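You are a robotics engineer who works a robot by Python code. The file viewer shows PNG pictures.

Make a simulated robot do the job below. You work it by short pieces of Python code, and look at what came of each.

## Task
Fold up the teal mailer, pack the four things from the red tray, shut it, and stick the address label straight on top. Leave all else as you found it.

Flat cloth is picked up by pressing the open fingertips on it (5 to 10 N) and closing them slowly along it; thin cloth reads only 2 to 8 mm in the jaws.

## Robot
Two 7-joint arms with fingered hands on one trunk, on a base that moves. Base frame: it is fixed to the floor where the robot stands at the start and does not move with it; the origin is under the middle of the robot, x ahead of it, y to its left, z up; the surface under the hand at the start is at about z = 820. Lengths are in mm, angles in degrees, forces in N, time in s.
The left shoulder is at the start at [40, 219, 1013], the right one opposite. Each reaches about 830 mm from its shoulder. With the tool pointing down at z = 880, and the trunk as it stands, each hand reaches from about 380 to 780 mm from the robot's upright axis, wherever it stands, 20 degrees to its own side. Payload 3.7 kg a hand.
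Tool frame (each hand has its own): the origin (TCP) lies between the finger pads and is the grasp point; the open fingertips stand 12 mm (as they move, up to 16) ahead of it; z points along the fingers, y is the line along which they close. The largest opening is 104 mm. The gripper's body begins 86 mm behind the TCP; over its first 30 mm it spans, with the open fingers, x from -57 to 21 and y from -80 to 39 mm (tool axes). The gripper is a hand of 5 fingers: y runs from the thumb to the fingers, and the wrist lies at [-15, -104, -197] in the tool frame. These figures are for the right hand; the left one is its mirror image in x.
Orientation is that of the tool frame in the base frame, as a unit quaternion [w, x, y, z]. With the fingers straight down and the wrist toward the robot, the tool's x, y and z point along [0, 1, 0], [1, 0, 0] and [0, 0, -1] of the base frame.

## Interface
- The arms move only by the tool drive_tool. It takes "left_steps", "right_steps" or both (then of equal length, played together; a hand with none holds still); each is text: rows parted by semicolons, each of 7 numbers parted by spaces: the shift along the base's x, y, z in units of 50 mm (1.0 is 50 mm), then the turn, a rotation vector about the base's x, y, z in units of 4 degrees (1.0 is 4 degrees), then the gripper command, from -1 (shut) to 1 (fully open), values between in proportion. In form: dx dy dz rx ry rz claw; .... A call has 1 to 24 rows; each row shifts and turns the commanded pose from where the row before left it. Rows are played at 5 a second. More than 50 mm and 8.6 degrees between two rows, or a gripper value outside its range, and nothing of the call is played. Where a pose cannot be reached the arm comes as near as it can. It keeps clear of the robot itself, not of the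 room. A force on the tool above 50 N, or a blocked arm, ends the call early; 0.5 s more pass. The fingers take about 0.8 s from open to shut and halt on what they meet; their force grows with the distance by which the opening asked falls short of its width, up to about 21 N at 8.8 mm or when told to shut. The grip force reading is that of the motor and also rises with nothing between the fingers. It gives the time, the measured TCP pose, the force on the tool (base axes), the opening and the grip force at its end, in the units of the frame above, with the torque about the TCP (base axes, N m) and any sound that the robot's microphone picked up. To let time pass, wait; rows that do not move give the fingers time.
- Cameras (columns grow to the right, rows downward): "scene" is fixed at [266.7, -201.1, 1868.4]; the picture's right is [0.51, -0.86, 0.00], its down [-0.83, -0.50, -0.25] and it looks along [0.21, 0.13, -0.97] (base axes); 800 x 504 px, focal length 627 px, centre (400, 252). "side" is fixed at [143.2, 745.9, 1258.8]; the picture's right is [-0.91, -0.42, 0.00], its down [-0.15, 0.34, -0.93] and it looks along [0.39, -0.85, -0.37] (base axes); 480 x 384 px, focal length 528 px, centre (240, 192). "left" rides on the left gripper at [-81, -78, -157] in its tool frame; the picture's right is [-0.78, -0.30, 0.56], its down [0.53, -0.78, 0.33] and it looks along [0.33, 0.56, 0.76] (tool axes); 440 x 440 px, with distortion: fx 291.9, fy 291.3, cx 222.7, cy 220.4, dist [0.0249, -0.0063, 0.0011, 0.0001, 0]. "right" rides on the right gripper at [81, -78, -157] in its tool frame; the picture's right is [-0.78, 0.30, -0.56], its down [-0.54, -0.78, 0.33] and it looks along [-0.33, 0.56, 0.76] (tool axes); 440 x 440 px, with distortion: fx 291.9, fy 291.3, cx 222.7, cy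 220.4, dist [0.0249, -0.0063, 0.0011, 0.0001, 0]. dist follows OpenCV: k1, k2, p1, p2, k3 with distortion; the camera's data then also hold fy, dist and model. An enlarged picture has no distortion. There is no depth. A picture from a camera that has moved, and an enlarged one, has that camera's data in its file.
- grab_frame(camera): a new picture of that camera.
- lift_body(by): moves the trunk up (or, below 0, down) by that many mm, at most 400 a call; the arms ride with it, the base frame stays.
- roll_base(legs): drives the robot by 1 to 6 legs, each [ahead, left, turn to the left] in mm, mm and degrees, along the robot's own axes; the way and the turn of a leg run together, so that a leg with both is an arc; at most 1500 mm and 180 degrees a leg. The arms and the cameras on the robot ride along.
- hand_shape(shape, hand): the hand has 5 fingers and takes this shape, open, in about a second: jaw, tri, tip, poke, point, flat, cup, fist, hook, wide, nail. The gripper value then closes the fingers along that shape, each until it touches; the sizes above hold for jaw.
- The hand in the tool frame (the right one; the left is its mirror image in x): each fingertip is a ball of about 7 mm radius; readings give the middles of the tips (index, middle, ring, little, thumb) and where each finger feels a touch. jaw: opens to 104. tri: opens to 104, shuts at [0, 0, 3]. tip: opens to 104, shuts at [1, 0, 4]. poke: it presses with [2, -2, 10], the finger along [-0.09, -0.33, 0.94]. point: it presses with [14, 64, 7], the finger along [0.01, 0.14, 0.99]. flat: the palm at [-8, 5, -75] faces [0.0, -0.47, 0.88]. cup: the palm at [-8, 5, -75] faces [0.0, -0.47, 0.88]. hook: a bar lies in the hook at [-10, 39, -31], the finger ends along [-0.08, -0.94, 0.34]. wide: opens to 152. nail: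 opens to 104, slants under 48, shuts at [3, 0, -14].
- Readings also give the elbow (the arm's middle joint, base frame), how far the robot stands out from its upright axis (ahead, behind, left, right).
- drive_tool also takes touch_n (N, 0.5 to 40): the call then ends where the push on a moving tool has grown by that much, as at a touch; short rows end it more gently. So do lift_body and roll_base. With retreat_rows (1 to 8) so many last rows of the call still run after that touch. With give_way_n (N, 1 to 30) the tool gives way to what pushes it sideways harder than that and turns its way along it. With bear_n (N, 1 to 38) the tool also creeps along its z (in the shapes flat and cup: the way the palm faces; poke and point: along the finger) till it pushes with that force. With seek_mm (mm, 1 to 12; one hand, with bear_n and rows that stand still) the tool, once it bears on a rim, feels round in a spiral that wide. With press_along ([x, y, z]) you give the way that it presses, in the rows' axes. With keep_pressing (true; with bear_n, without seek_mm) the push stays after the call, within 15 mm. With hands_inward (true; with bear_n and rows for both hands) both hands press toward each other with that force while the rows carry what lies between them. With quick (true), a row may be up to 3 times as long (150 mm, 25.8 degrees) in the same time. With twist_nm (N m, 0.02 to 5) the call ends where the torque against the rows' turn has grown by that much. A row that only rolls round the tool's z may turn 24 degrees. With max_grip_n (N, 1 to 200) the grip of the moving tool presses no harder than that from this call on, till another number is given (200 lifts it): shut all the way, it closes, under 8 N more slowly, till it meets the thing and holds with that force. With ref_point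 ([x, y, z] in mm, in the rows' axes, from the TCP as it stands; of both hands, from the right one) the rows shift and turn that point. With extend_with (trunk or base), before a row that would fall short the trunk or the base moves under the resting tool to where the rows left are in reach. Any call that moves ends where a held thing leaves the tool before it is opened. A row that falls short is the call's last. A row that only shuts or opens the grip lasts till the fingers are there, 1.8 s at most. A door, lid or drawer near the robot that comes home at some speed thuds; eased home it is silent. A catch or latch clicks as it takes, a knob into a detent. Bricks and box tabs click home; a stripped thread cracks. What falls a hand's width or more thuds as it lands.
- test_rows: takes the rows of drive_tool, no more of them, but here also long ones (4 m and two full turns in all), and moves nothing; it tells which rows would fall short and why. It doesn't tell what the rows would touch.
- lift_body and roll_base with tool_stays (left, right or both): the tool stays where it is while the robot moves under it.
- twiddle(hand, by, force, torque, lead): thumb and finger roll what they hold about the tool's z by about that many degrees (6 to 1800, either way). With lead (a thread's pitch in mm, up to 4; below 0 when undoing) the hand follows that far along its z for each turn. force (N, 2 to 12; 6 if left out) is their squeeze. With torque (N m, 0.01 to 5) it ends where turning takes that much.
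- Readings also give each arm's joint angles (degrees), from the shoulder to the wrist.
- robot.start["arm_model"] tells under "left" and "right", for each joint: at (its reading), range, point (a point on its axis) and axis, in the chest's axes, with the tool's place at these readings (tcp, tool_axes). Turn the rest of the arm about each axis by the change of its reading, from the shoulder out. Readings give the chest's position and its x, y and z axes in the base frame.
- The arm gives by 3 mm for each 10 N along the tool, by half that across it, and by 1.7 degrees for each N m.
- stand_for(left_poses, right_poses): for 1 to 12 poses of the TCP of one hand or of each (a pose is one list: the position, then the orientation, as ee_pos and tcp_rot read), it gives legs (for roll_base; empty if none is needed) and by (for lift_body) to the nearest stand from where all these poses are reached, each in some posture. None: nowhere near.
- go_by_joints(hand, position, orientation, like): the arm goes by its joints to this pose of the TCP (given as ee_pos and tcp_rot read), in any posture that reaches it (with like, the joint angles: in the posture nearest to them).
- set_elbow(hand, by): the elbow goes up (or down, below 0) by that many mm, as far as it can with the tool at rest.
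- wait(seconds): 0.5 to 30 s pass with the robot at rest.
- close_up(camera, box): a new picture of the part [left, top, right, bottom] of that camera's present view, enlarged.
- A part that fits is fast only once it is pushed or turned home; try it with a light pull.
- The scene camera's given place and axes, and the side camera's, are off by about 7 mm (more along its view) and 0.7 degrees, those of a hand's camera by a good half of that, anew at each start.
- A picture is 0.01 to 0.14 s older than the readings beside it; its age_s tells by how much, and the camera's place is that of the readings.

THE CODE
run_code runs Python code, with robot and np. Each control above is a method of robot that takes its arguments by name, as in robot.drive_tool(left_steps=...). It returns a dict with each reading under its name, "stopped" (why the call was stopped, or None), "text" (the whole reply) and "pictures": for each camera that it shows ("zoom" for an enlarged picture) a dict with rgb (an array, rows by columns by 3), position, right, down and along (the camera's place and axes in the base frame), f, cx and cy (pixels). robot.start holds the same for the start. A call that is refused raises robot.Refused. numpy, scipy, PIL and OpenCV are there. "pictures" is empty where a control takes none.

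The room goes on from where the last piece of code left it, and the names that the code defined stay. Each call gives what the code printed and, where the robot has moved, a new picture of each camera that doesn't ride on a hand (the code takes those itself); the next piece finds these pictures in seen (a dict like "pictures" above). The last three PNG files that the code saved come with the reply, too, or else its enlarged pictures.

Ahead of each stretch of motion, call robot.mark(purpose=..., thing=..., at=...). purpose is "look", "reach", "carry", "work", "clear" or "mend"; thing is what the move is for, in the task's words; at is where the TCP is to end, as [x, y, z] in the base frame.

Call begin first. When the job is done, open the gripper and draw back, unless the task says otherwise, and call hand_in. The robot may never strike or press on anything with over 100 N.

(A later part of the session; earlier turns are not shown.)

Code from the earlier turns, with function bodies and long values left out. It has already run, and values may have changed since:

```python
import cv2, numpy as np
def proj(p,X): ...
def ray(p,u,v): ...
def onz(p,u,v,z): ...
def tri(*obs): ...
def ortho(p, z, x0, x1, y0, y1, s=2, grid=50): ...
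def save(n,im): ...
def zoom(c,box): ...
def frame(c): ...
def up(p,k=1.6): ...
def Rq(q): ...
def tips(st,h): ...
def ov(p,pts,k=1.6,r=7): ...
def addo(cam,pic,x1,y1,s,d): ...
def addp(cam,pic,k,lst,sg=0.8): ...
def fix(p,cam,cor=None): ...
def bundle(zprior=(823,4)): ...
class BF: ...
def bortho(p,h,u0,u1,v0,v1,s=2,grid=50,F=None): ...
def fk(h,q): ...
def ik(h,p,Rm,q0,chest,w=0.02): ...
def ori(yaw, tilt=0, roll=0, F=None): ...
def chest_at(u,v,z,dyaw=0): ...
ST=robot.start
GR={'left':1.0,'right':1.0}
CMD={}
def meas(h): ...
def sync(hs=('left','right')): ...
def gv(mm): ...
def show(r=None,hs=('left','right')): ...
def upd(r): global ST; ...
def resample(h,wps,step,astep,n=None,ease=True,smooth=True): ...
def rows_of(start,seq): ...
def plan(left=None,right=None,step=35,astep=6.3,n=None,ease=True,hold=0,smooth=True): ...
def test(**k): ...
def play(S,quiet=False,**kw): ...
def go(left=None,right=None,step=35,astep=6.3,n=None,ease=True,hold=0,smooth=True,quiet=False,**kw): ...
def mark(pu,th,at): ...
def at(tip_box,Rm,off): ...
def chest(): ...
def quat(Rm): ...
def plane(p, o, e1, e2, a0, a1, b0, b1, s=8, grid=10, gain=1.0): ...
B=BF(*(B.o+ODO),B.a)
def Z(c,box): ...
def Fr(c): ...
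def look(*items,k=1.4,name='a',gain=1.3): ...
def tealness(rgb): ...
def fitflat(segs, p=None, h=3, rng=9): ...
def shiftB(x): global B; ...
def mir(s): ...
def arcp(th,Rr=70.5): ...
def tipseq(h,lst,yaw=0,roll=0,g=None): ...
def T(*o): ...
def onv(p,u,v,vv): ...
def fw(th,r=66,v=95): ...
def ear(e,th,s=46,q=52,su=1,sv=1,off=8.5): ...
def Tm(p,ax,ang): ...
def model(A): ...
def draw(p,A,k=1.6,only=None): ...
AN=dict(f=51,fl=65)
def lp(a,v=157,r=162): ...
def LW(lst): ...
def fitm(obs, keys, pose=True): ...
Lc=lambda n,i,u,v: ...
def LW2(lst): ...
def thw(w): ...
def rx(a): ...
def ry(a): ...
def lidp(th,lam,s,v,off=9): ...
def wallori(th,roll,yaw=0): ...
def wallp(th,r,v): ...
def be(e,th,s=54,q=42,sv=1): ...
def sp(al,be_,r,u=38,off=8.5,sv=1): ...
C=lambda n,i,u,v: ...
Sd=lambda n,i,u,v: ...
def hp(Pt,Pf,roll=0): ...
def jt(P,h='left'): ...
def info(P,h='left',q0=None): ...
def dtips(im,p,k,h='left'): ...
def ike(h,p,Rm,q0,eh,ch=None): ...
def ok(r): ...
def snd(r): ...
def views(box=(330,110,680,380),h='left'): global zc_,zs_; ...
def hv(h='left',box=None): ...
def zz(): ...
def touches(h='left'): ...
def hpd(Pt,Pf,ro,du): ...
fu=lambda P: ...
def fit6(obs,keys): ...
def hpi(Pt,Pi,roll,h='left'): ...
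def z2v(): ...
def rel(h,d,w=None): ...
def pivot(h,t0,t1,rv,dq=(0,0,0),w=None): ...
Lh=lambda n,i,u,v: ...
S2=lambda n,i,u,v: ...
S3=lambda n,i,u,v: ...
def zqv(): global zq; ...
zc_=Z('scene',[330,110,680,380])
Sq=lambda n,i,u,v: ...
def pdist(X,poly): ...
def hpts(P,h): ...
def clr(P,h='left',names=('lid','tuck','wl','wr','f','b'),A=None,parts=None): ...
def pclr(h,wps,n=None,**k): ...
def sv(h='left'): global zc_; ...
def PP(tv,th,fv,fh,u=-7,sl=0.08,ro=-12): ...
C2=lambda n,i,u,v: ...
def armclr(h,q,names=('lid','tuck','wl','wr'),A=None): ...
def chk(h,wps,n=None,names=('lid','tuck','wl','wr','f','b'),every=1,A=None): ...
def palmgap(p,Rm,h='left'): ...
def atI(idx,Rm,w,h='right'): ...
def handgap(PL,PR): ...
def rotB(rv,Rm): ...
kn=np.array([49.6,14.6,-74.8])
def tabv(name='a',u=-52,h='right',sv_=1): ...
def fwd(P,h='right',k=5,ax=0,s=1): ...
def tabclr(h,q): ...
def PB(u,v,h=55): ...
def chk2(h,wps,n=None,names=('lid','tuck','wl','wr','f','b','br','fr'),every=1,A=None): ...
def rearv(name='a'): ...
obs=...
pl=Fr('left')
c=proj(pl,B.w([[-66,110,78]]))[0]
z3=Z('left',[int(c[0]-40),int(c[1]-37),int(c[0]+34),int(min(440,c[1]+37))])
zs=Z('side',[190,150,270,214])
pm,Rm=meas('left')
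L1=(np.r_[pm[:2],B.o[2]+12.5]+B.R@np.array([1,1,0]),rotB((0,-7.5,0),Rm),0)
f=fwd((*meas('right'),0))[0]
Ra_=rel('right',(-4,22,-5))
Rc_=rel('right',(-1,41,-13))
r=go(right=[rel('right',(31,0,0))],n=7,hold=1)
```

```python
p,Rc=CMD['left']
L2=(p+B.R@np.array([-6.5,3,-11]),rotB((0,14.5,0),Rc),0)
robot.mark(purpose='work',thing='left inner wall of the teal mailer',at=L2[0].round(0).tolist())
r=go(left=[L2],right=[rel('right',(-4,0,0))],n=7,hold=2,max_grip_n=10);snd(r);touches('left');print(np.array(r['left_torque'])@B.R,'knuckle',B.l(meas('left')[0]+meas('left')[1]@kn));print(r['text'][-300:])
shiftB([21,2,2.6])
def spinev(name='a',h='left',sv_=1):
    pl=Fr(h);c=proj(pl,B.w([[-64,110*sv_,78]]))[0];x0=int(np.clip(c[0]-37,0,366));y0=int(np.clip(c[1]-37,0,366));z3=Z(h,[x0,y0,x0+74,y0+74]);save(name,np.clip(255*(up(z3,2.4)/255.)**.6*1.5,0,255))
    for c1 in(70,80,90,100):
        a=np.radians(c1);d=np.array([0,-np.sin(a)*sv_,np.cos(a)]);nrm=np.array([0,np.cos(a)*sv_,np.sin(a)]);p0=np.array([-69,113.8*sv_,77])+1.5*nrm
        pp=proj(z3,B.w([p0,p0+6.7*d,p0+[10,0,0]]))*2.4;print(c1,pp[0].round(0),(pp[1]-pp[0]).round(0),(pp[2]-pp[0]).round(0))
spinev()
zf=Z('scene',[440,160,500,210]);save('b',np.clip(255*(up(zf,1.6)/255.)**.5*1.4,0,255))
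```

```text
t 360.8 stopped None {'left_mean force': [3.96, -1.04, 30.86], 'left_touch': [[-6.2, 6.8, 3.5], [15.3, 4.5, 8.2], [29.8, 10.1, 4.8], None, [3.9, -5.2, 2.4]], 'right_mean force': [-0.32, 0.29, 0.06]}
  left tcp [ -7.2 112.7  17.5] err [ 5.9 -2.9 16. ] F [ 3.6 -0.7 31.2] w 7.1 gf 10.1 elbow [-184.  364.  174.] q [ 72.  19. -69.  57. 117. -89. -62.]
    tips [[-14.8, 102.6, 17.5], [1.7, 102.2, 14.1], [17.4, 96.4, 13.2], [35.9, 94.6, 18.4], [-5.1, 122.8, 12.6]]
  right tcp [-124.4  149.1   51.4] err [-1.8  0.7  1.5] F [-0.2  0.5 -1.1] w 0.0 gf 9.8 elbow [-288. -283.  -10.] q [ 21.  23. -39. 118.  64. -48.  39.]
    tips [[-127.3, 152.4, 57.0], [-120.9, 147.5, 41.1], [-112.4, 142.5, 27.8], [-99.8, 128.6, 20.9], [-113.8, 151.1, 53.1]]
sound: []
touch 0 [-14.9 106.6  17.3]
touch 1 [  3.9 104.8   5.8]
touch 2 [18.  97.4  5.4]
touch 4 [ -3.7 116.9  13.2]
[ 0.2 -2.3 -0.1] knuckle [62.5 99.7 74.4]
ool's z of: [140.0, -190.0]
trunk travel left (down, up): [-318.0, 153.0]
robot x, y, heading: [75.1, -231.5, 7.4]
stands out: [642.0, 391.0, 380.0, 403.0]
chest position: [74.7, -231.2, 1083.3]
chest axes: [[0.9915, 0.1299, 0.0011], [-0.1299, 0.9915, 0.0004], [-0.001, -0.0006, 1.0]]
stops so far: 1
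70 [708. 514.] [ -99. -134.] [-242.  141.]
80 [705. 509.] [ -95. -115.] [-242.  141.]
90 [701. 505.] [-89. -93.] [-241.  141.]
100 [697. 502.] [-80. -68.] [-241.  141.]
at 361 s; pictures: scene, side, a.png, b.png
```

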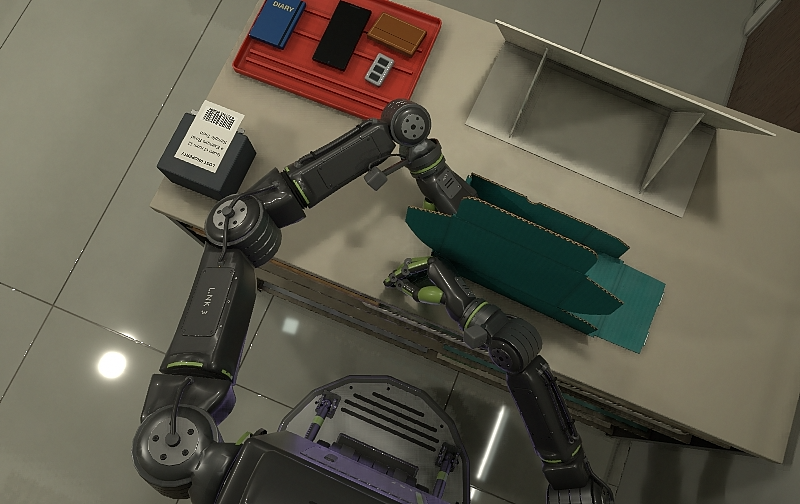

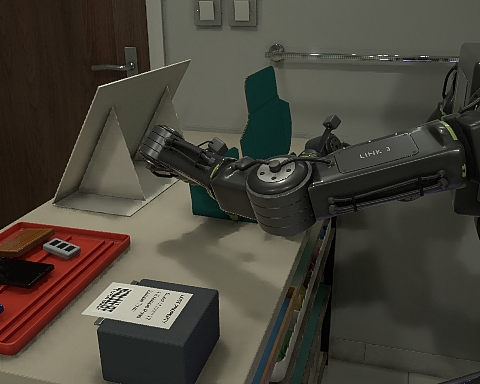

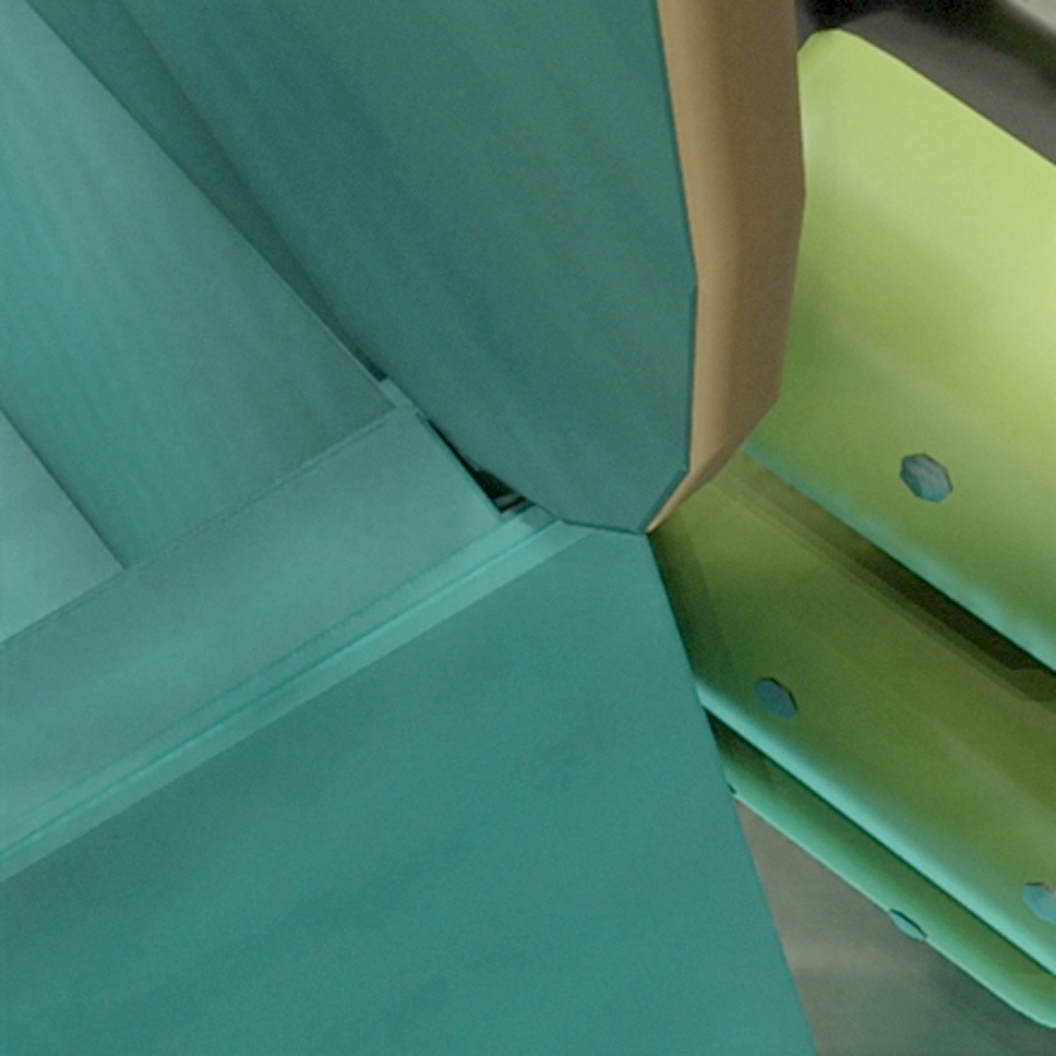

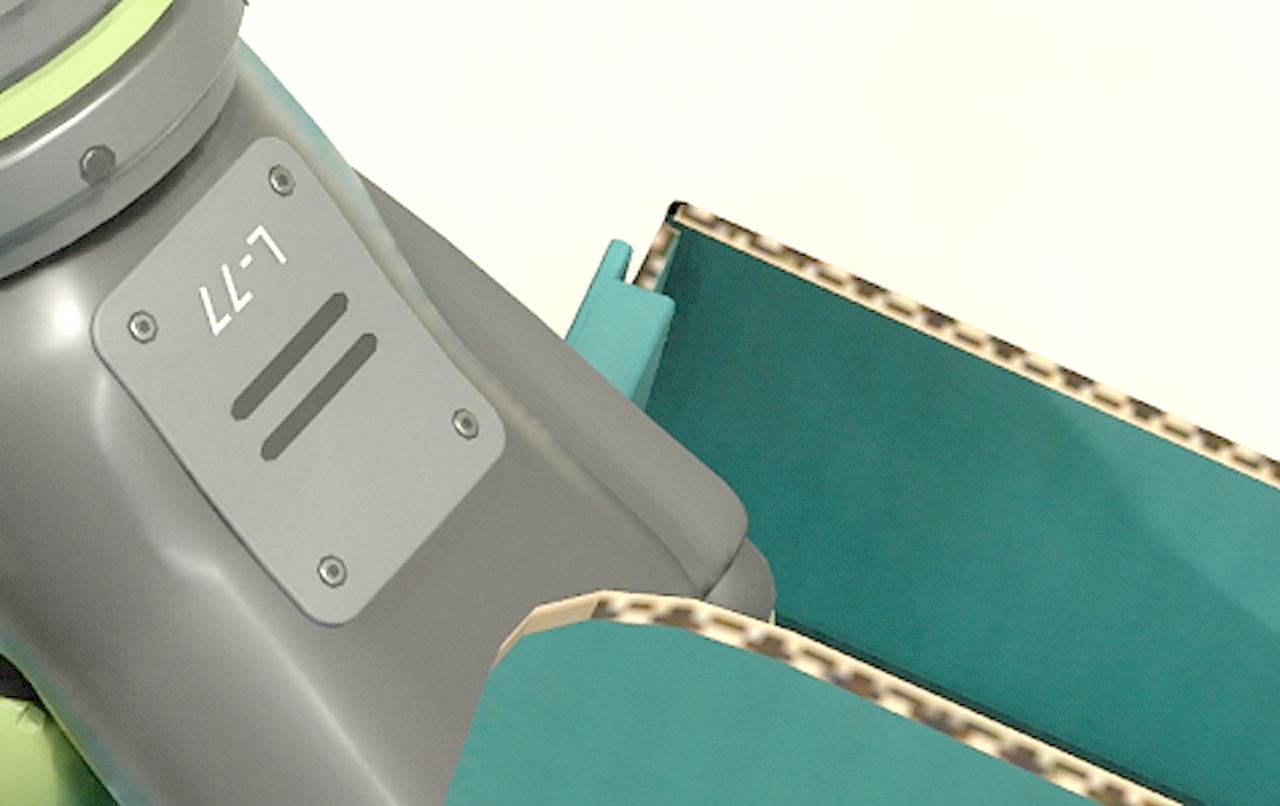

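```python
pm,Rm=meas('left')
U1=(pm+B.R@np.array([0,1,-3]),rotB((0,1.5,0),Rm),0)
U2=(pm+B.R@np.array([1,0.5,4]),rotB((0,-1,0),Rm),22)
robot.mark(purpose='clear',thing='left inner wall of the teal mailer',at=U2[0].round(0).tolist())
r=ok(go(left=[(U1[0],U1[1],3),U2],n=6,hold=1,smooth=False,max_grip_n=200));snd(r);touches('left');touches('right')
spinev();zf=Z('scene',[440,160,500,210]);save('b',np.clip(255*(up(zf,1.6)/255.)**.5*1.4,0,255));sv()
```

```text
t 362.6 stopped None {}
  left tcp [-23.9 111.4  19.4] err [-1.7 -0.9 -2.1] F [ 0.3  0.4 -0.1] w 21.9 gf 0.0 elbow [-187.  371.  175.] q [ 71.  20. -68.  60. 117. -89. -61.]
    tips [[-33.8, 94.2, 20.9], [-17.9, 92.1, 15.5], [-0.6, 88.3, 13.8], [17.5, 85.0, 22.2], [-21.2, 129.0, 13.7]]
sound: []
70 [704. 512.] [ -99. -132.] [-237.  143.]
80 [701. 507.] [ -95. -113.] [-237.  143.]
90 [697. 503.] [-88. -91.] [-237.  142.]
100 [694. 499.] [-78. -67.] [-237.  142.]
at 363 s; pictures: scene, side, a.png, b.png, c.png
```

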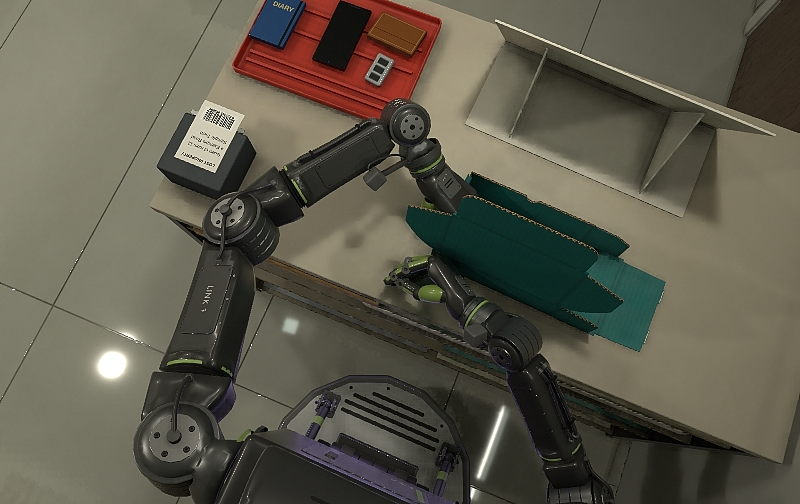

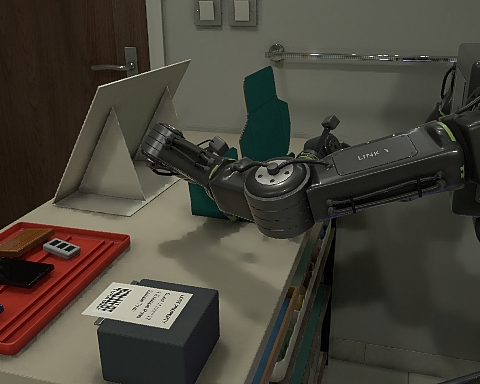

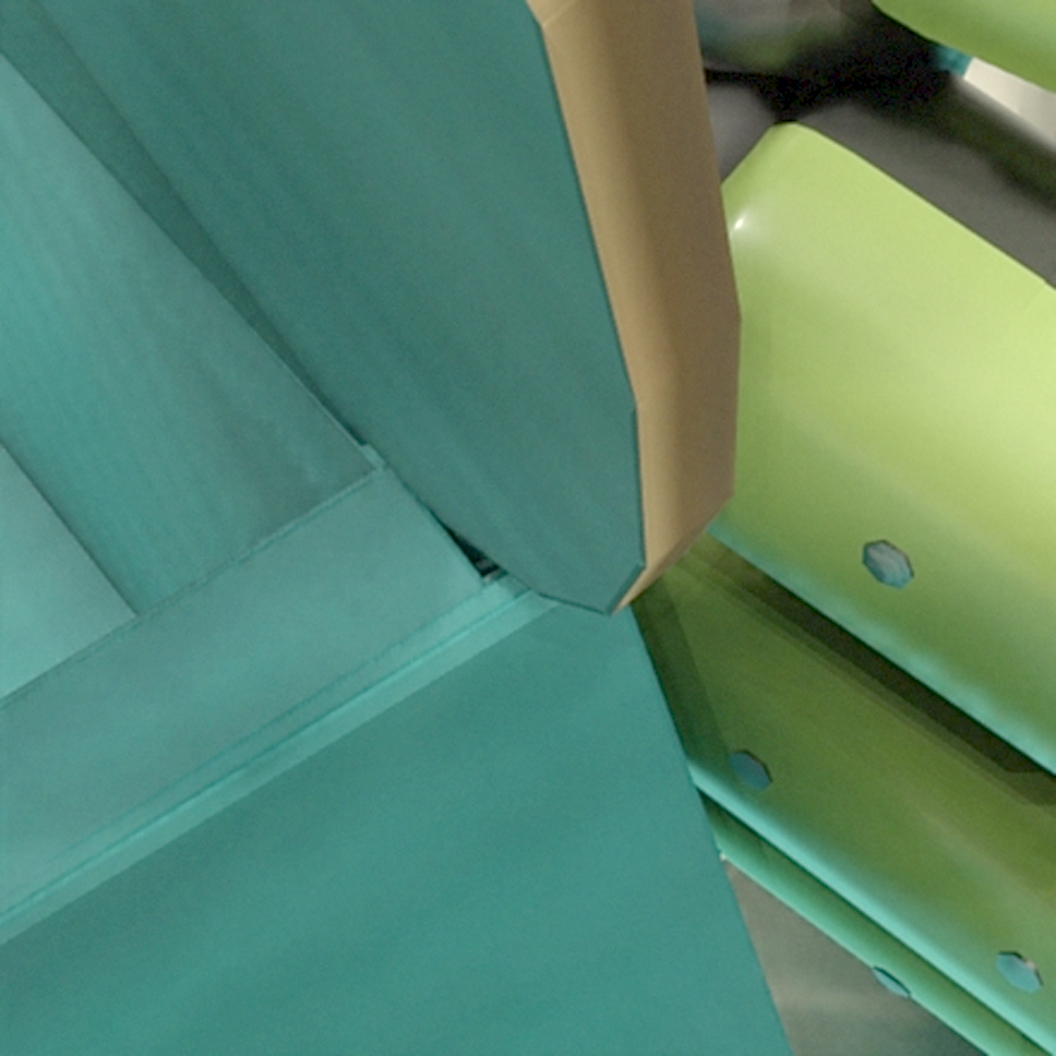

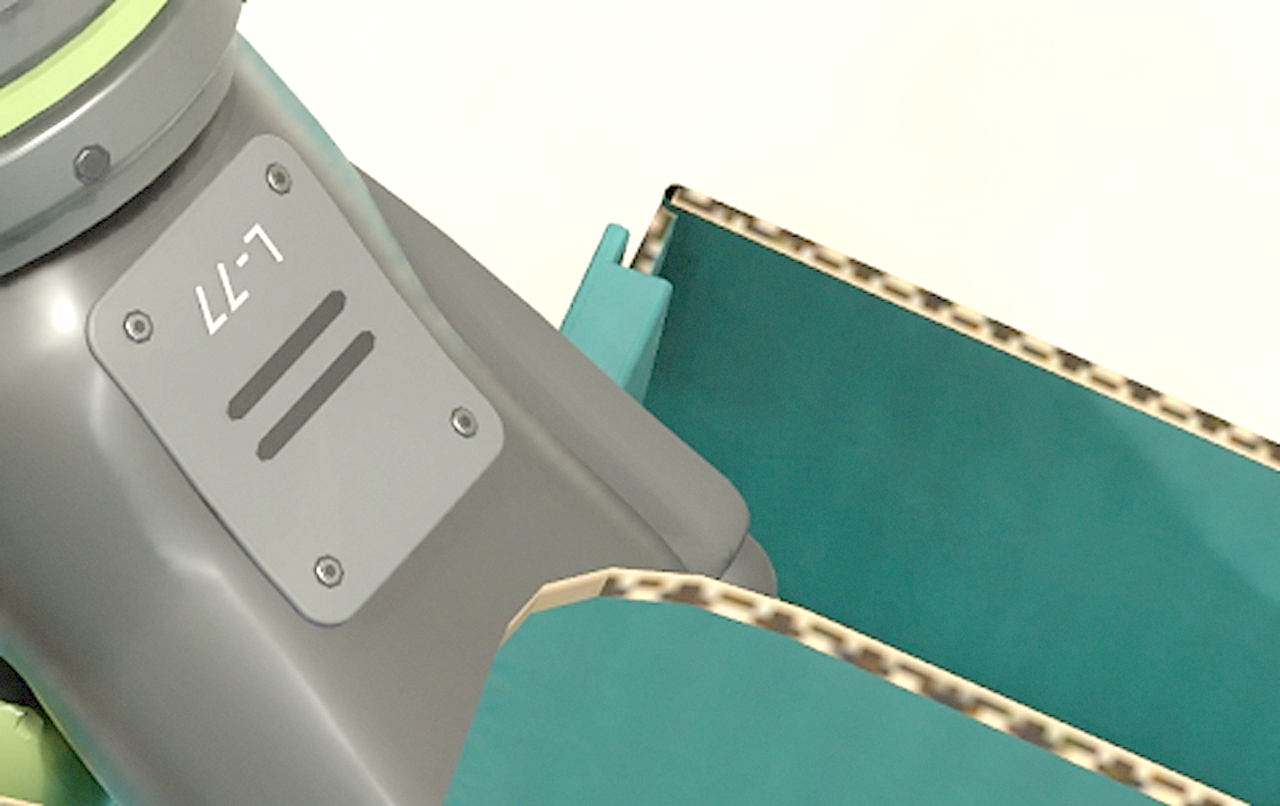

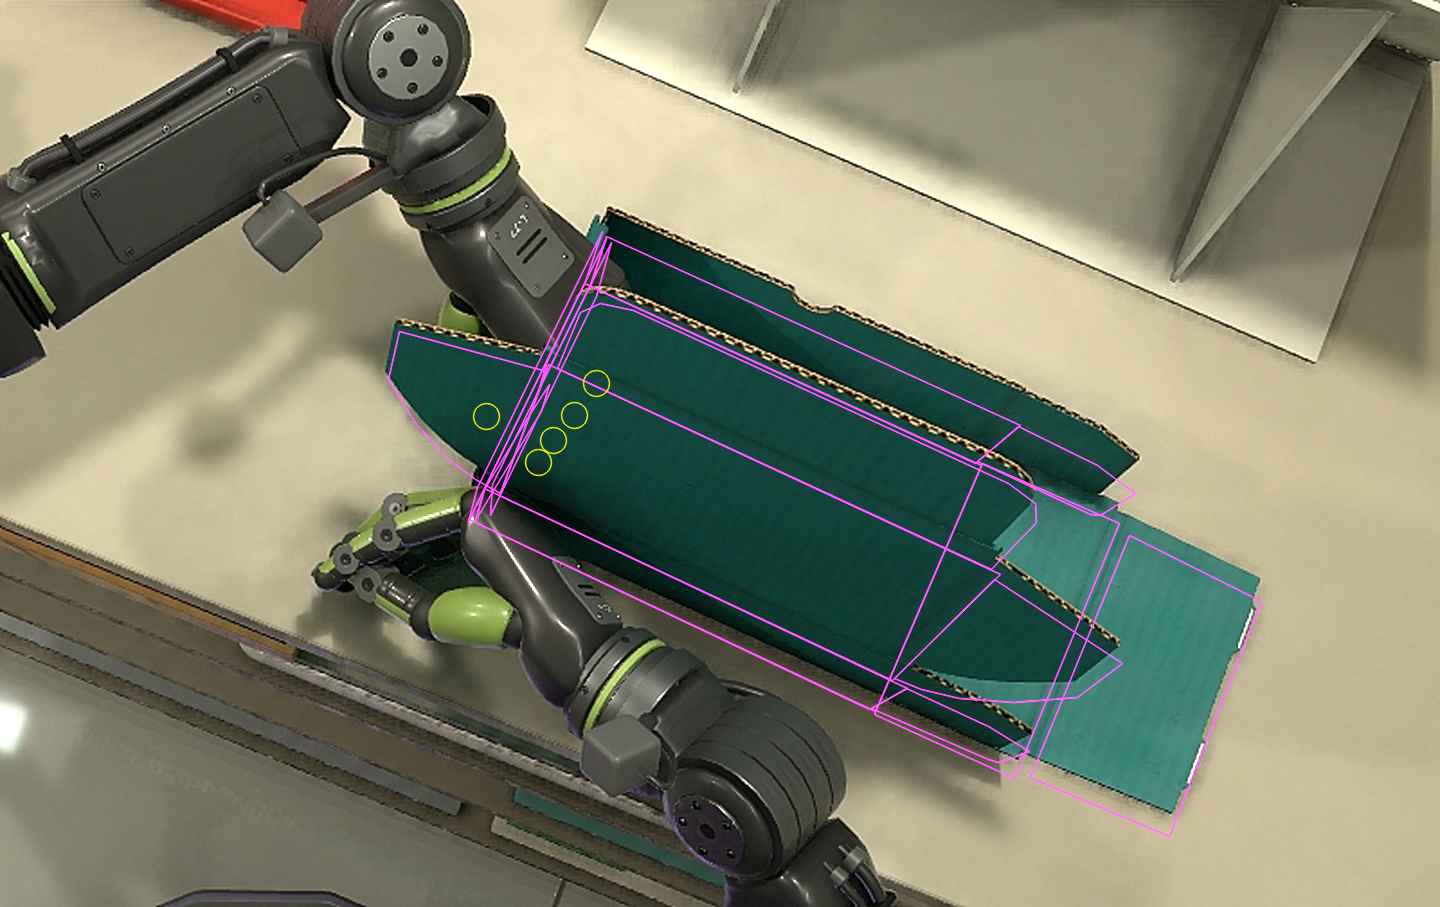

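```python
obs=[(zc_,1.8,'wl',5,398,321),(zc_,1.8,'wl',4,386,370),(zc_,1.8,'wr',5,1120,643),(zc_,1.8,'br',3,1031,732),(zc_,1.8,'ir',1,1260,579),(zc_,1.8,'ir',2,1174,812),(zc_,1.8,'f',1,609,208),(zc_,1.8,'fr',3,1138,455),(zc_,1.8,'lid',2,999,555),(zc_,1.8,'b',2,913,668),(zc_,1.8,'ol',1,597,217)]
AN['f']=85.5
fitm(obs,['f','b','lid','wl','wr','br','fr','ir']);print(B.o,B.a);show()
# hand-camera cross-check
pl=Fr('left');save('a',dtips(np.clip(draw(pl,AN,2,only=['ol','il','base','f'])*1.3,0,255).astype(np.uint8),pl,2))
q0=np.array(ST['left_joint angles'])
for T_,I_,ro in [((10,108,88),(81,84,67),-10),((10,108,88),(81,84,67),-25),((20,108,88),(81,75,68),-20),((0,108,88),(81,80,68),-20)]:
    P=hpi(T_,I_,ro);q=info(P,'left',q0);print(clr(P,'left',names=('lid','tuck','wl')),armclr('left',q),np.round(B.R.T@P[1],2)[2])
```

```text
shift [7.2 3.7 0.9] {'f': 83.2, 'b': 90.2, 'lid': 10.0, 'wl': -0.4, 'wr': 0.7, 'br': 0.4, 'fr': -1.7, 'ir': -1.3} res [-0.8, 0.3, 0.2, -0.6, 0.9, 0.2, -0.0, -0.0, 0.1, -0.9, -0.5, 0.2, 0.0, 0.0, 0.4, 0.1, 0.4, -0.1, -1.5, -0.1, 0.2, 0.5]
[ 586.5 -236.5  818.3] 5.29253003262504
t 362.6 stopped None {}
  left tcp [-29.4 108.2  19.4] err [-1.8 -0.9 -2.1] F [ 0.3  0.4 -0.1] w 21.9 gf 0.0 elbow [-188.  370.  175.] q [ 71.  20. -68.  60. 117. -89. -61.]
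    tips [[-39.6, 91.1, 20.9], [-23.7, 88.8, 15.5], [-6.5, 84.6, 13.8], [11.5, 81.1, 22.2], [-26.5, 125.7, 13.7]]
  right tcp [-141.9  152.7   50.4] err [-0.2  1.4  0.5] F [-0.2 -0.7  0.4] w 0.0 gf 9.6 elbow [-333. -270.  -10.] q [ 21.  23. -39. 118.  64. -48.  39.]
    tips [[-144.6, 156.2, 56.0], [-138.5, 150.9, 40.1], [-130.3, 145.4, 26.8], [-118.7, 130.8, 19.8], [-131.1, 154.1, 52.1]]
w 64 [[81, 84, 67], [84, 100, 64], [89, 117, 64], [96, 133, 76], [10, 108, 88], [14, 158, 293], [7, 55, 264]] q [82, 19, -70, 77, 71, -83, 43] e 0.0 elb [-175.  373.  225.]
[(19, 'cam', 'tuck'), (29, 'strut', 'tuck'), (34, 'wrist', 'tuck')] ((38, 'tuck'), [-146, 329, 225]) [-0.2 -0.3 -0.9]
w 64 [[81, 84, 67], [83, 99, 60], [87, 115, 56], [93, 135, 63], [10, 108, 88], [24, 206, 274], [24, 99, 271]] q [79, 25, -69, 77, 82, -74, 44] e 0.0 elb [-188.  400.  213.]
[(34, 'cam', 'tuck'), (48, 'fing', 'table'), (55, 'wrist', 'wl')] ((67, 'wl'), [-157, 356, 213]) [-0.4 -0.3 -0.9]
w 58 [[81, 75, 68], [86, 90, 62], [93, 106, 60], [102, 123, 69], [20, 108, 88], [44, 188, 283], [23, 83, 270]] q [84, 20, -74, 69, 87, -75, 30] e 0.0 elb [-176.  377.  235.]
[(34, 'cam', 'tuck'), (52, 'fing', 'table'), (57, 'strut', 'tuck')] ((70, 'wl'), [-146, 333, 235]) [-0.3 -0.3 -0.9]
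w 74 [[81, 80, 68], [84, 96, 62], [89, 112, 60], [95, 131, 69], [0, 108, 88], [9, 191, 280], [5, 85, 269]] q [77, 24, -66, 81, 75, -77, 44] e 0.0 elb [-188.  397.  205.]
[(15, 'cam', 'tuck'), (37, 'strut', 'tuck'), (44, 'wrist', 'wl')] ((58, 'wl'), [-158, 353, 205]) [-0.3 -0.2 -0.9]
at 363 s; pictures: a.png
```

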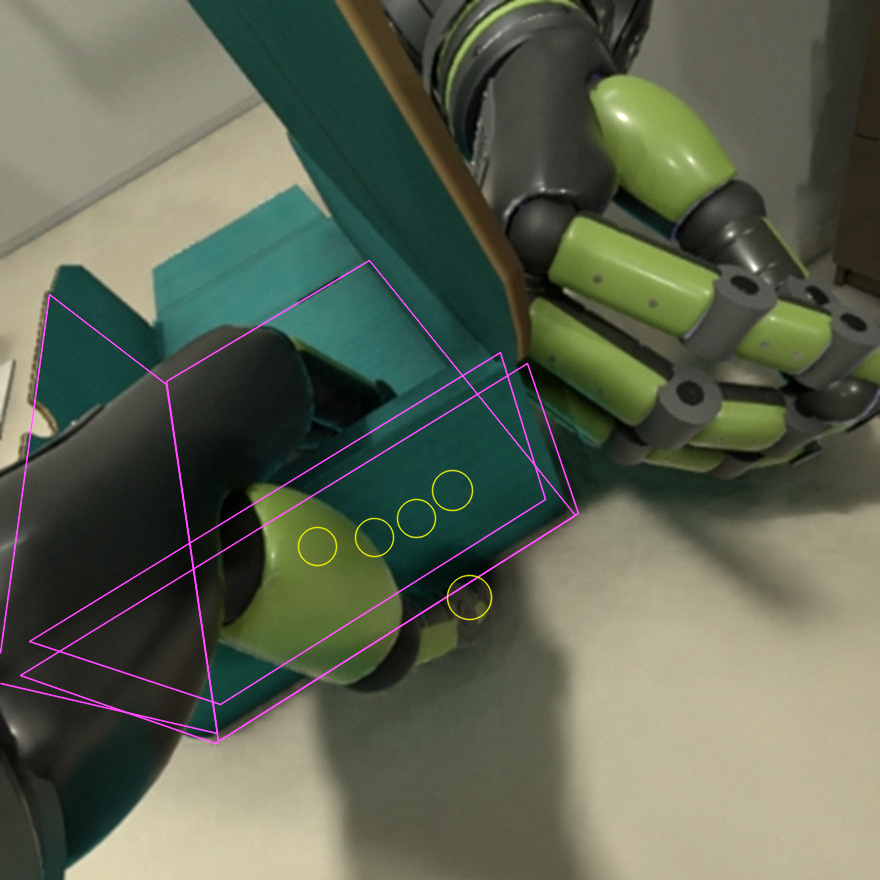

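```python
shiftB([0,-2,0]);AN['f']=85
T_=(15,107.5,89.5)
PD=hpi(T_,(92,76,69),-20);PE=hpi((15,107.5,88),(79.5,80,67),-20)
p,Rc=CMD['left']
PA=(p+B.R@np.array([8,0,48]),Rc,26)
PBm=(B.w([8,104,108]),ori(-72,0,-22),40)
PC=(PD[0]+B.R@np.array([-2,3,20]),rotB((0,0,-8),PD[1]),PD[2])
chk2('left',[PA,PBm,PC,PD],names=('lid','tuck','wl','f','il','ol'))
print(jt(PD).round(0).tolist(),jt(PE).round(0).tolist(),PD[2],PE[2])
```

```text
0 [-24. 111.  47.] [(4, 'fing', 'il'), (7, 'thumb', 'ol')] ((71, 'wl'), [-153, 329, 187]) (142, [95, 174, 211]) [74, 19, -68, 59, 118, -90, -59] e0
1 [-20. 111.  67.] [(6, 'fing', 'il'), (8, 'thumb', 'ol')] ((76, 'wl'), [-150, 326, 198]) (153, [98, 174, 231]) [76, 19, -67, 58, 118, -92, -58] e0
2 [-17. 111.  77.] [(8, 'fing', 'il'), (8, 'thumb', 'ol')] ((80, 'wl'), [-150, 328, 203]) (158, [98, 175, 242]) [77, 19, -67, 59, 118, -91, -54] e0
3 [-12. 110.  86.] [(9, 'thumb', 'ol'), (12, 'fing', 'il')] ((85, 'wl'), [-150, 332, 209]) (164, [95, 177, 253]) [78, 20, -67, 60, 118, -89, -49] e0
4 [ -8. 108.  95.] [(13, 'thumb', 'ol'), (15, 'fing', 'il')] ((89, 'wl'), [-150, 336, 214]) (169, [92, 177, 264]) [79, 21, -68, 61, 117, -87, -44] e0
5 [ -3. 107. 101.] [(17, 'fing', 'il'), (17, 'thumb', 'ol')] ((93, 'wl'), [-150, 339, 220]) (175, [89, 177, 273]) [80, 21, -68, 62, 116, -85, -39] e0
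6 [  2. 105. 106.] [(19, 'fing', 'il'), (22, 'thumb', 'ol')] ((96, 'wl'), [-150, 342, 225]) (180, [86, 177, 280]) [81, 22, -69, 64, 114, -83, -33] e0
7 [  8. 104. 108.] [(19, 'fing', 'il'), (24, 'thumb', 'ol')] ((97, 'wl'), [-151, 344, 229]) (184, [82, 175, 285]) [82, 22, -70, 65, 113, -81, -27] e0
8 [ 14. 103. 108.] [(17, 'fing', 'il'), (20, 'fing', 'f')] ((98, 'wl'), [-151, 347, 233]) (188, [79, 174, 288]) [83, 23, -71, 66, 111, -78, -20] e0
9 [ 20. 102. 108.] [(16, 'fing', 'f'), (16, 'fing', 'il')] ((98, 'wl'), [-151, 349, 237]) (192, [77, 172, 290]) [84, 23, -72, 67, 109, -76, -14] e0
10 [ 27. 102. 107.] [(12, 'fing', 'f'), (13, 'fing', 'il')] ((98, 'wl'), [-151, 349, 241]) (196, [74, 169, 293]) [85, 23, -74, 68, 107, -74, -8] e0
11 [ 34. 101. 107.] [(6, 'fing', 'f'), (11, 'fing', 'il')] ((98, 'wl'), [-151, 349, 245]) (200, [73, 165, 295]) [86, 23, -75, 68, 105, -73, -1] e0
12 [ 39. 100. 106.] [(4, 'fing', 'f'), (12, 'fing', 'il')] ((97, 'wl'), [-150, 348, 250]) (205, [71, 161, 297]) [87, 23, -77, 68, 102, -72, 5] e0
13 [ 44. 100. 105.] [(5, 'fing', 'f'), (14, 'fing', 'il')] ((96, 'wl'), [-150, 347, 254]) (209, [69, 156, 299]) [87, 23, -78, 69, 100, -71, 11] e0
14 [ 48.  99. 104.] [(4, 'fing', 'f'), (17, 'fing', 'il')] ((95, 'tuck'), [-149, 345, 258]) (213, [67, 151, 301]) [88, 23, -79, 69, 98, -71, 17] e0
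15 [ 51.  99. 103.] [(5, 'fing', 'f'), (19, 'fing', 'ol')] ((90, 'tuck'), [-149, 344, 262]) (217, [65, 146, 302]) [89, 23, -81, 70, 97, -70, 22] e0
16 [ 53.  98. 101.] [(6, 'fing', 'f'), (20, 'fing', 'ol')] ((85, 'tuck'), [-148, 343, 265]) (220, [62, 141, 302]) [90, 22, -82, 70, 95, -70, 27] e0
17 [54. 97. 93.] [(4, 'fing', 'f'), (14, 'thumb', 'il')] ((78, 'tuck'), [-149, 346, 263]) (218, [56, 139, 295]) [89, 23, -83, 72, 93, -69, 33] e0
18 [55. 95. 81.] [(2, 'thumb', 'il'), (5, 'thumb', 'ol')] ((70, 'tuck'), [-150, 349, 259]) (214, [50, 136, 282]) [89, 23, -84, 74, 90, -67, 39] e0
[[92.0, 76.0, 69.0], [95.0, 92.0, 63.0], [101.0, 107.0, 61.0], [109.0, 126.0, 70.0], [15.0, 108.0, 90.0], [29.0, 190.0, 282.0], [20.0, 83.0, 271.0]] [[79.0, 80.0, 67.0], [83.0, 96.0, 61.0], [88.0, 112.0, 59.0], [96.0, 130.0, 68.0], [15.0, 108.0, 88.0], [34.0, 188.0, 283.0], [23.0, 82.0, 270.0]] 71.47075523241857 58.946898494726994
at 363 s; pictures: none, as the robot has not moved
```

```python
PBm=(B.w([8,104,116]),ori(-72,0,-22),40);PC=(PD[0]+B.R@np.array([-2,3,25]),rotB((0,0,-8),PD[1]),PD[2])
PD=hpi((15,107.5,91),(92,76,70),-20)
robot.mark(purpose='reach',thing='left side and front wall of the teal mailer',at=PD[0].round(0).tolist())
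r=ok(go(left=[PA,PBm,PC,PD],right=[rel('right',(3.5,0,0))],n=17,quiet=True));show(r);touches('left');touches('right')
pl=Fr('left');save('a',dtips(np.clip(draw(pl,AN,2,only=['ol','il','base','f'])*1.4,0,255).astype(np.uint8),pl,2));sv()
```

```text
t 367.1 stopped None {}
  left tcp [54.2 96.5 81.6] err [-1.   1.2 -0.9] F [ 0.2 -0.2  0.4] w 69.4 gf 0.1 elbow [-181.  396.  266.] q [ 91.  24. -87.  74.  93. -65.  39.]
    tips [[90.6, 77.3, 68.5], [94.8, 92.2, 62.8], [98.9, 108.8, 61.4], [108.4, 125.5, 67.8], [13.6, 109.0, 90.4]]
  right tcp [-142.1  153.3   51.3] err [-3.9 -0.1  1.4] F [ 0.  -0.6  0.2] w 0.0 gf 9.8 elbow [-332. -269.   -8.] q [ 22.  22. -38. 118.  64. -48.  40.]
    tips [[-144.8, 156.7, 56.9], [-138.8, 151.4, 41.0], [-130.6, 145.9, 27.7], [-118.9, 131.3, 20.7], [-131.4, 154.6, 53.0]]
at 367 s; pictures: scene, side, a.png, c.png
```

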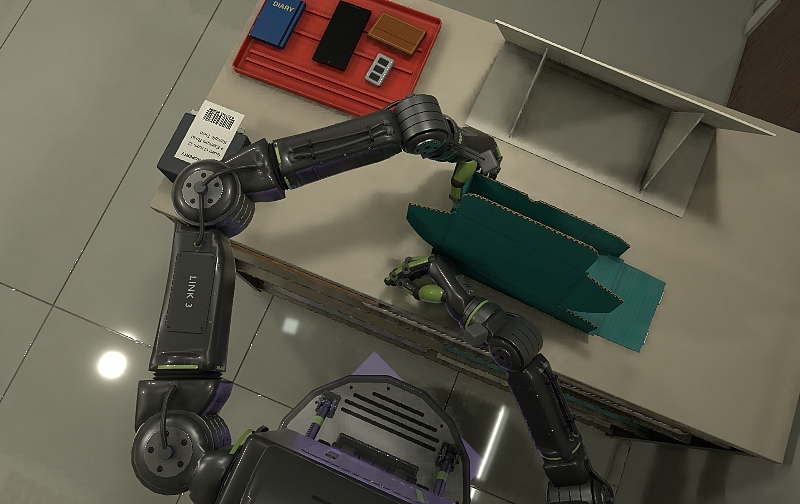

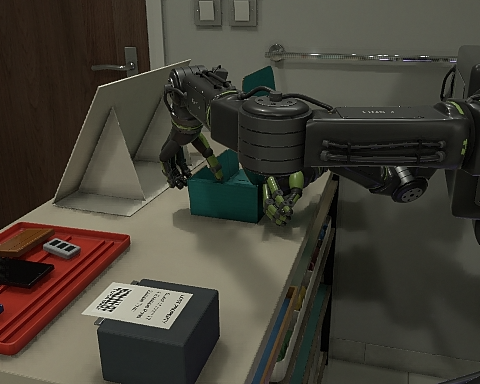

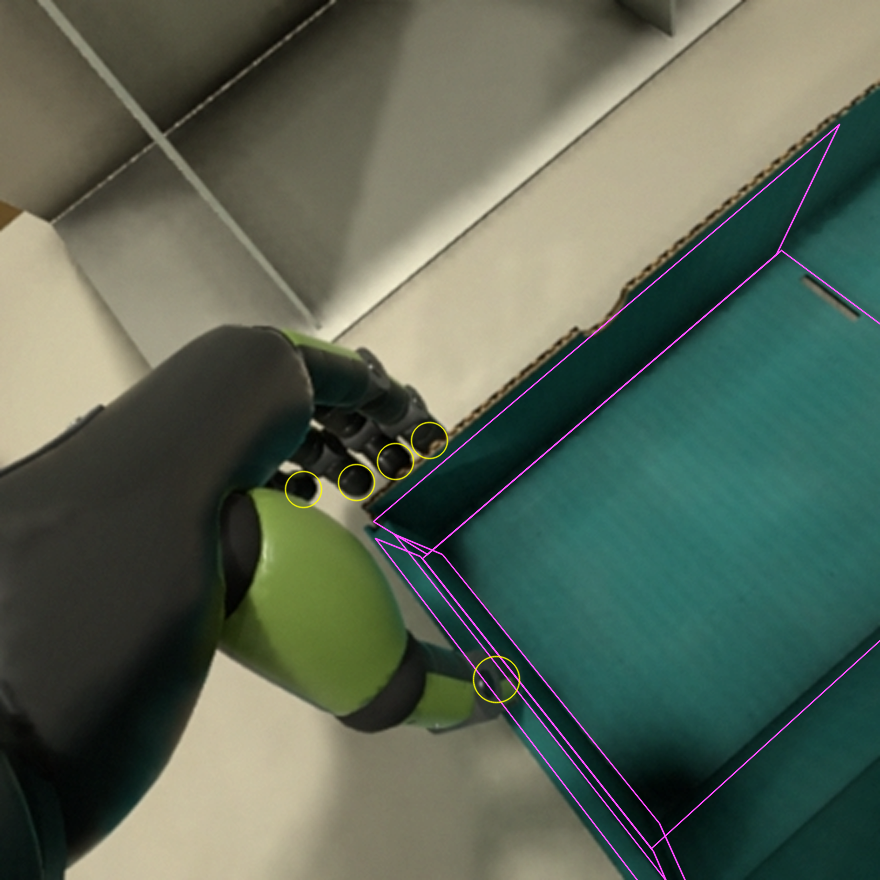

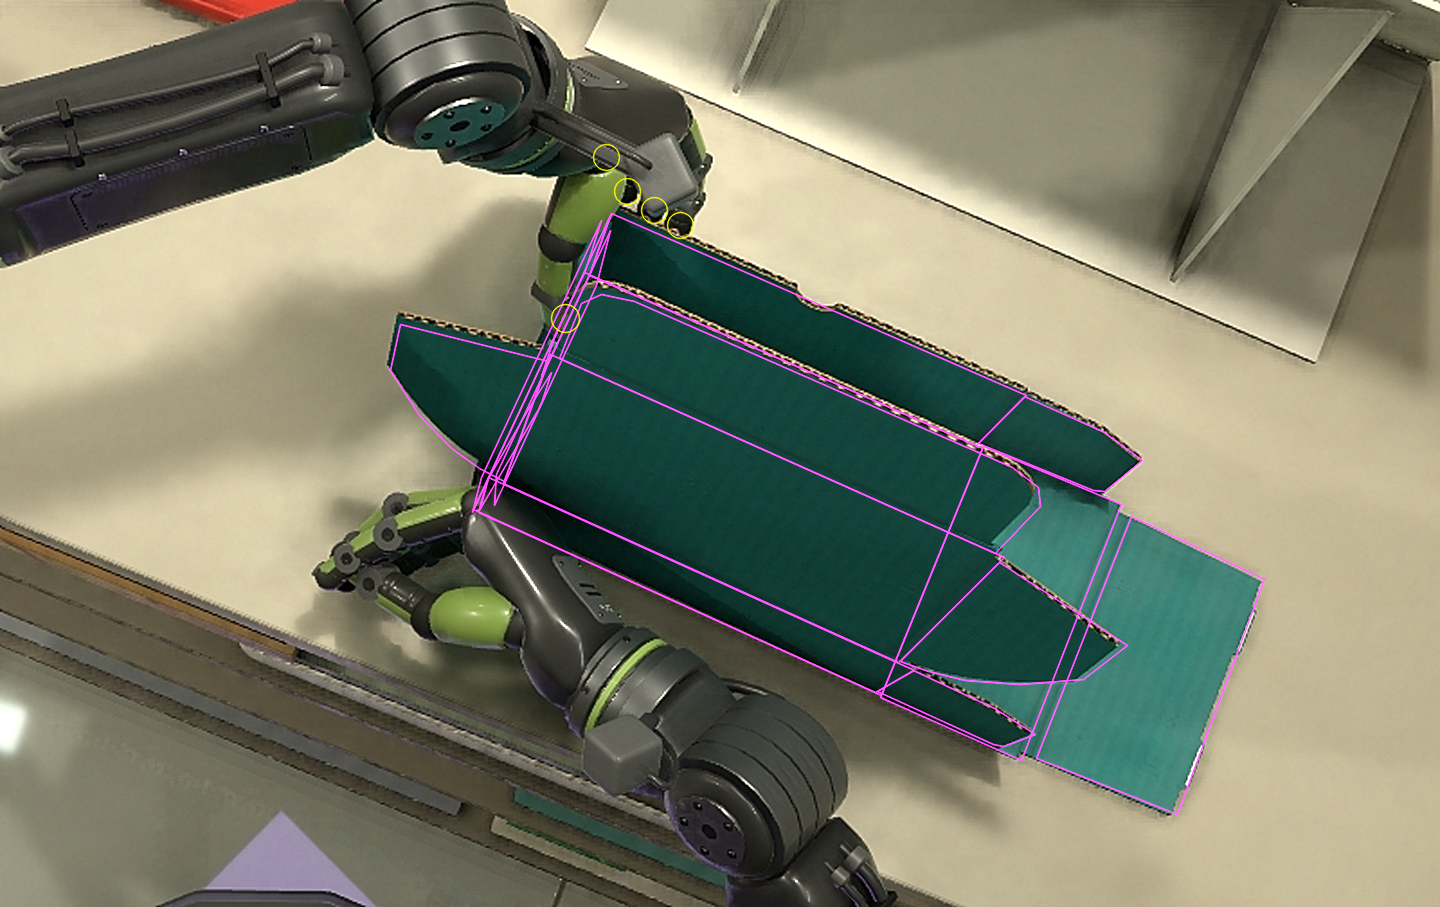

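```python
PE=hpi((16,106.5,90),(78.5,78,68),-20)
robot.mark(purpose='work',thing='left inner wall of the teal mailer',at=PE[0].round(0).tolist())
r=ok(go(left=[PE],n=4,hold=1));touches('left');touches('right');snd(r);show(r,['right'])
zf=Z('scene',[440,160,500,210]);save('b',np.clip(255*(up(zf,1.6)/255.)**.5*1.4,0,255))
tabv('a',u=-38,h='left')
```

```text
t 368.8 stopped stopped in row 5 (left hand): the held thing left the tool; the commanded pose is now the measured one {'right_touch': [None, None, [-33.2, 35.0, -83.1], None, None], 'heard': 'click, click'}
  left tcp [49.7 95.7 80.6] err [0. 0. 0.] F [-0.2 -0.3 -0.2] w 60.2 gf 0.0 elbow [-177.  386.  266.] q [ 91.  22. -86.  70.  96. -69.  36.]
    tips [[78.8, 77.8, 67.4], [82.0, 93.4, 62.2], [87.6, 109.2, 59.5], [98.8, 125.4, 64.6], [13.1, 108.0, 90.5]]
Traceback (most recent call last):
  File "code209", line 3, in <module>
    r=ok(go(left=[PE],n=4,hold=1));touches('left');touches('right');snd(r);show(r,['right'])
  File "code89", line 3, in ok
    raise RuntimeError('stop: '+r['text'][-400:])
RuntimeError: stop: [70.0, -80.0]
trunk travel left (down, up): [-315.0, 156.0]
robot x, y, heading: [75.1, -231.5, 7.4]
stands out: [639.0, 391.0, 386.0, 402.0]
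chest position: [76.9, -230.5, 1077.1]
chest axes: [[0.9915, 0.13, -0.002], [-0.13, 0.9915, 0.0], [0.002, 0.0002, 1.0]]
heard: click, click
stops so far: 1
stopped in row 5 (left hand): the held thing left the tool; the commanded pose is now the measured one
at 369 s; pictures: scene, side
```

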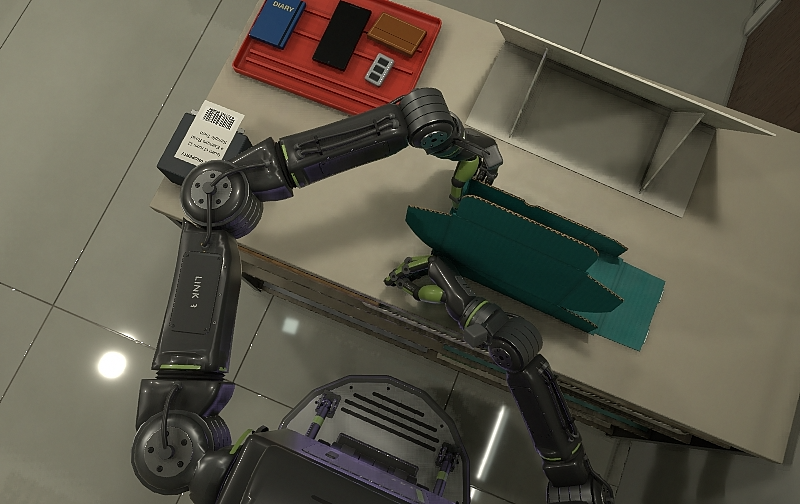

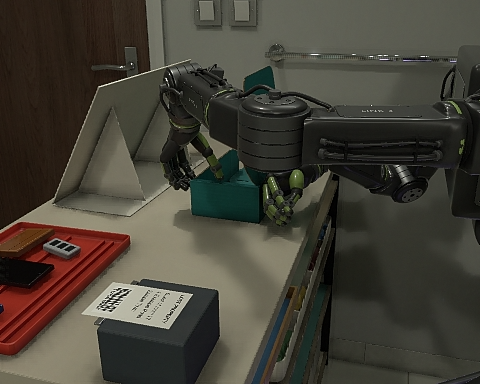

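```python
sync();GR['left']=gv(60);show();touches('right')
AN.update(f=90,b=90,ol=90,sl=90,il=90,fl=90,bl=90)
zf=Z('scene',[440,160,500,210]);save('b',np.clip(255*(up(zf,1.6)/255.)**.5*1.4,0,255))
pl=Z('left',[180,240,380,440]);save('a',np.clip(255*(up(pl,2.4)/255.)**.5*1.5,0,255));sv()
```

```text
t 368.8 stopped stopped in row 5 (left hand): the held thing left the tool; the commanded pose is now the measured one {'right_touch': [None, None, [-33.2, 35.0, -83.1], None, None], 'heard': 'click, click'}
  left tcp [49.7 95.7 80.6] err [0. 0. 0.] F [-0.2 -0.3 -0.2] w 60.2 gf 0.0 elbow [-177.  386.  266.] q [ 91.  22. -86.  70.  96. -69.  36.]
    tips [[78.8, 77.8, 67.4], [82.0, 93.4, 62.2], [87.6, 109.2, 59.5], [98.8, 125.4, 64.6], [13.1, 108.0, 90.5]]
  right tcp [-142.6  153.4   51.1] err [0. 0. 0.] F [-0.8  0.7  0.3] w 0.0 gf 9.8 elbow [-332. -267.  -12.] q [ 22.  22. -38. 118.  64. -48.  40.]
    tips [[-145.3, 156.9, 56.7], [-139.3, 151.5, 40.8], [-131.0, 146.1, 27.5], [-119.4, 131.4, 20.5], [-131.9, 154.8, 52.8]]
touch 2 [-72.   89.6  64.1]
at 369 s; pictures: b.png, a.png, c.png
```

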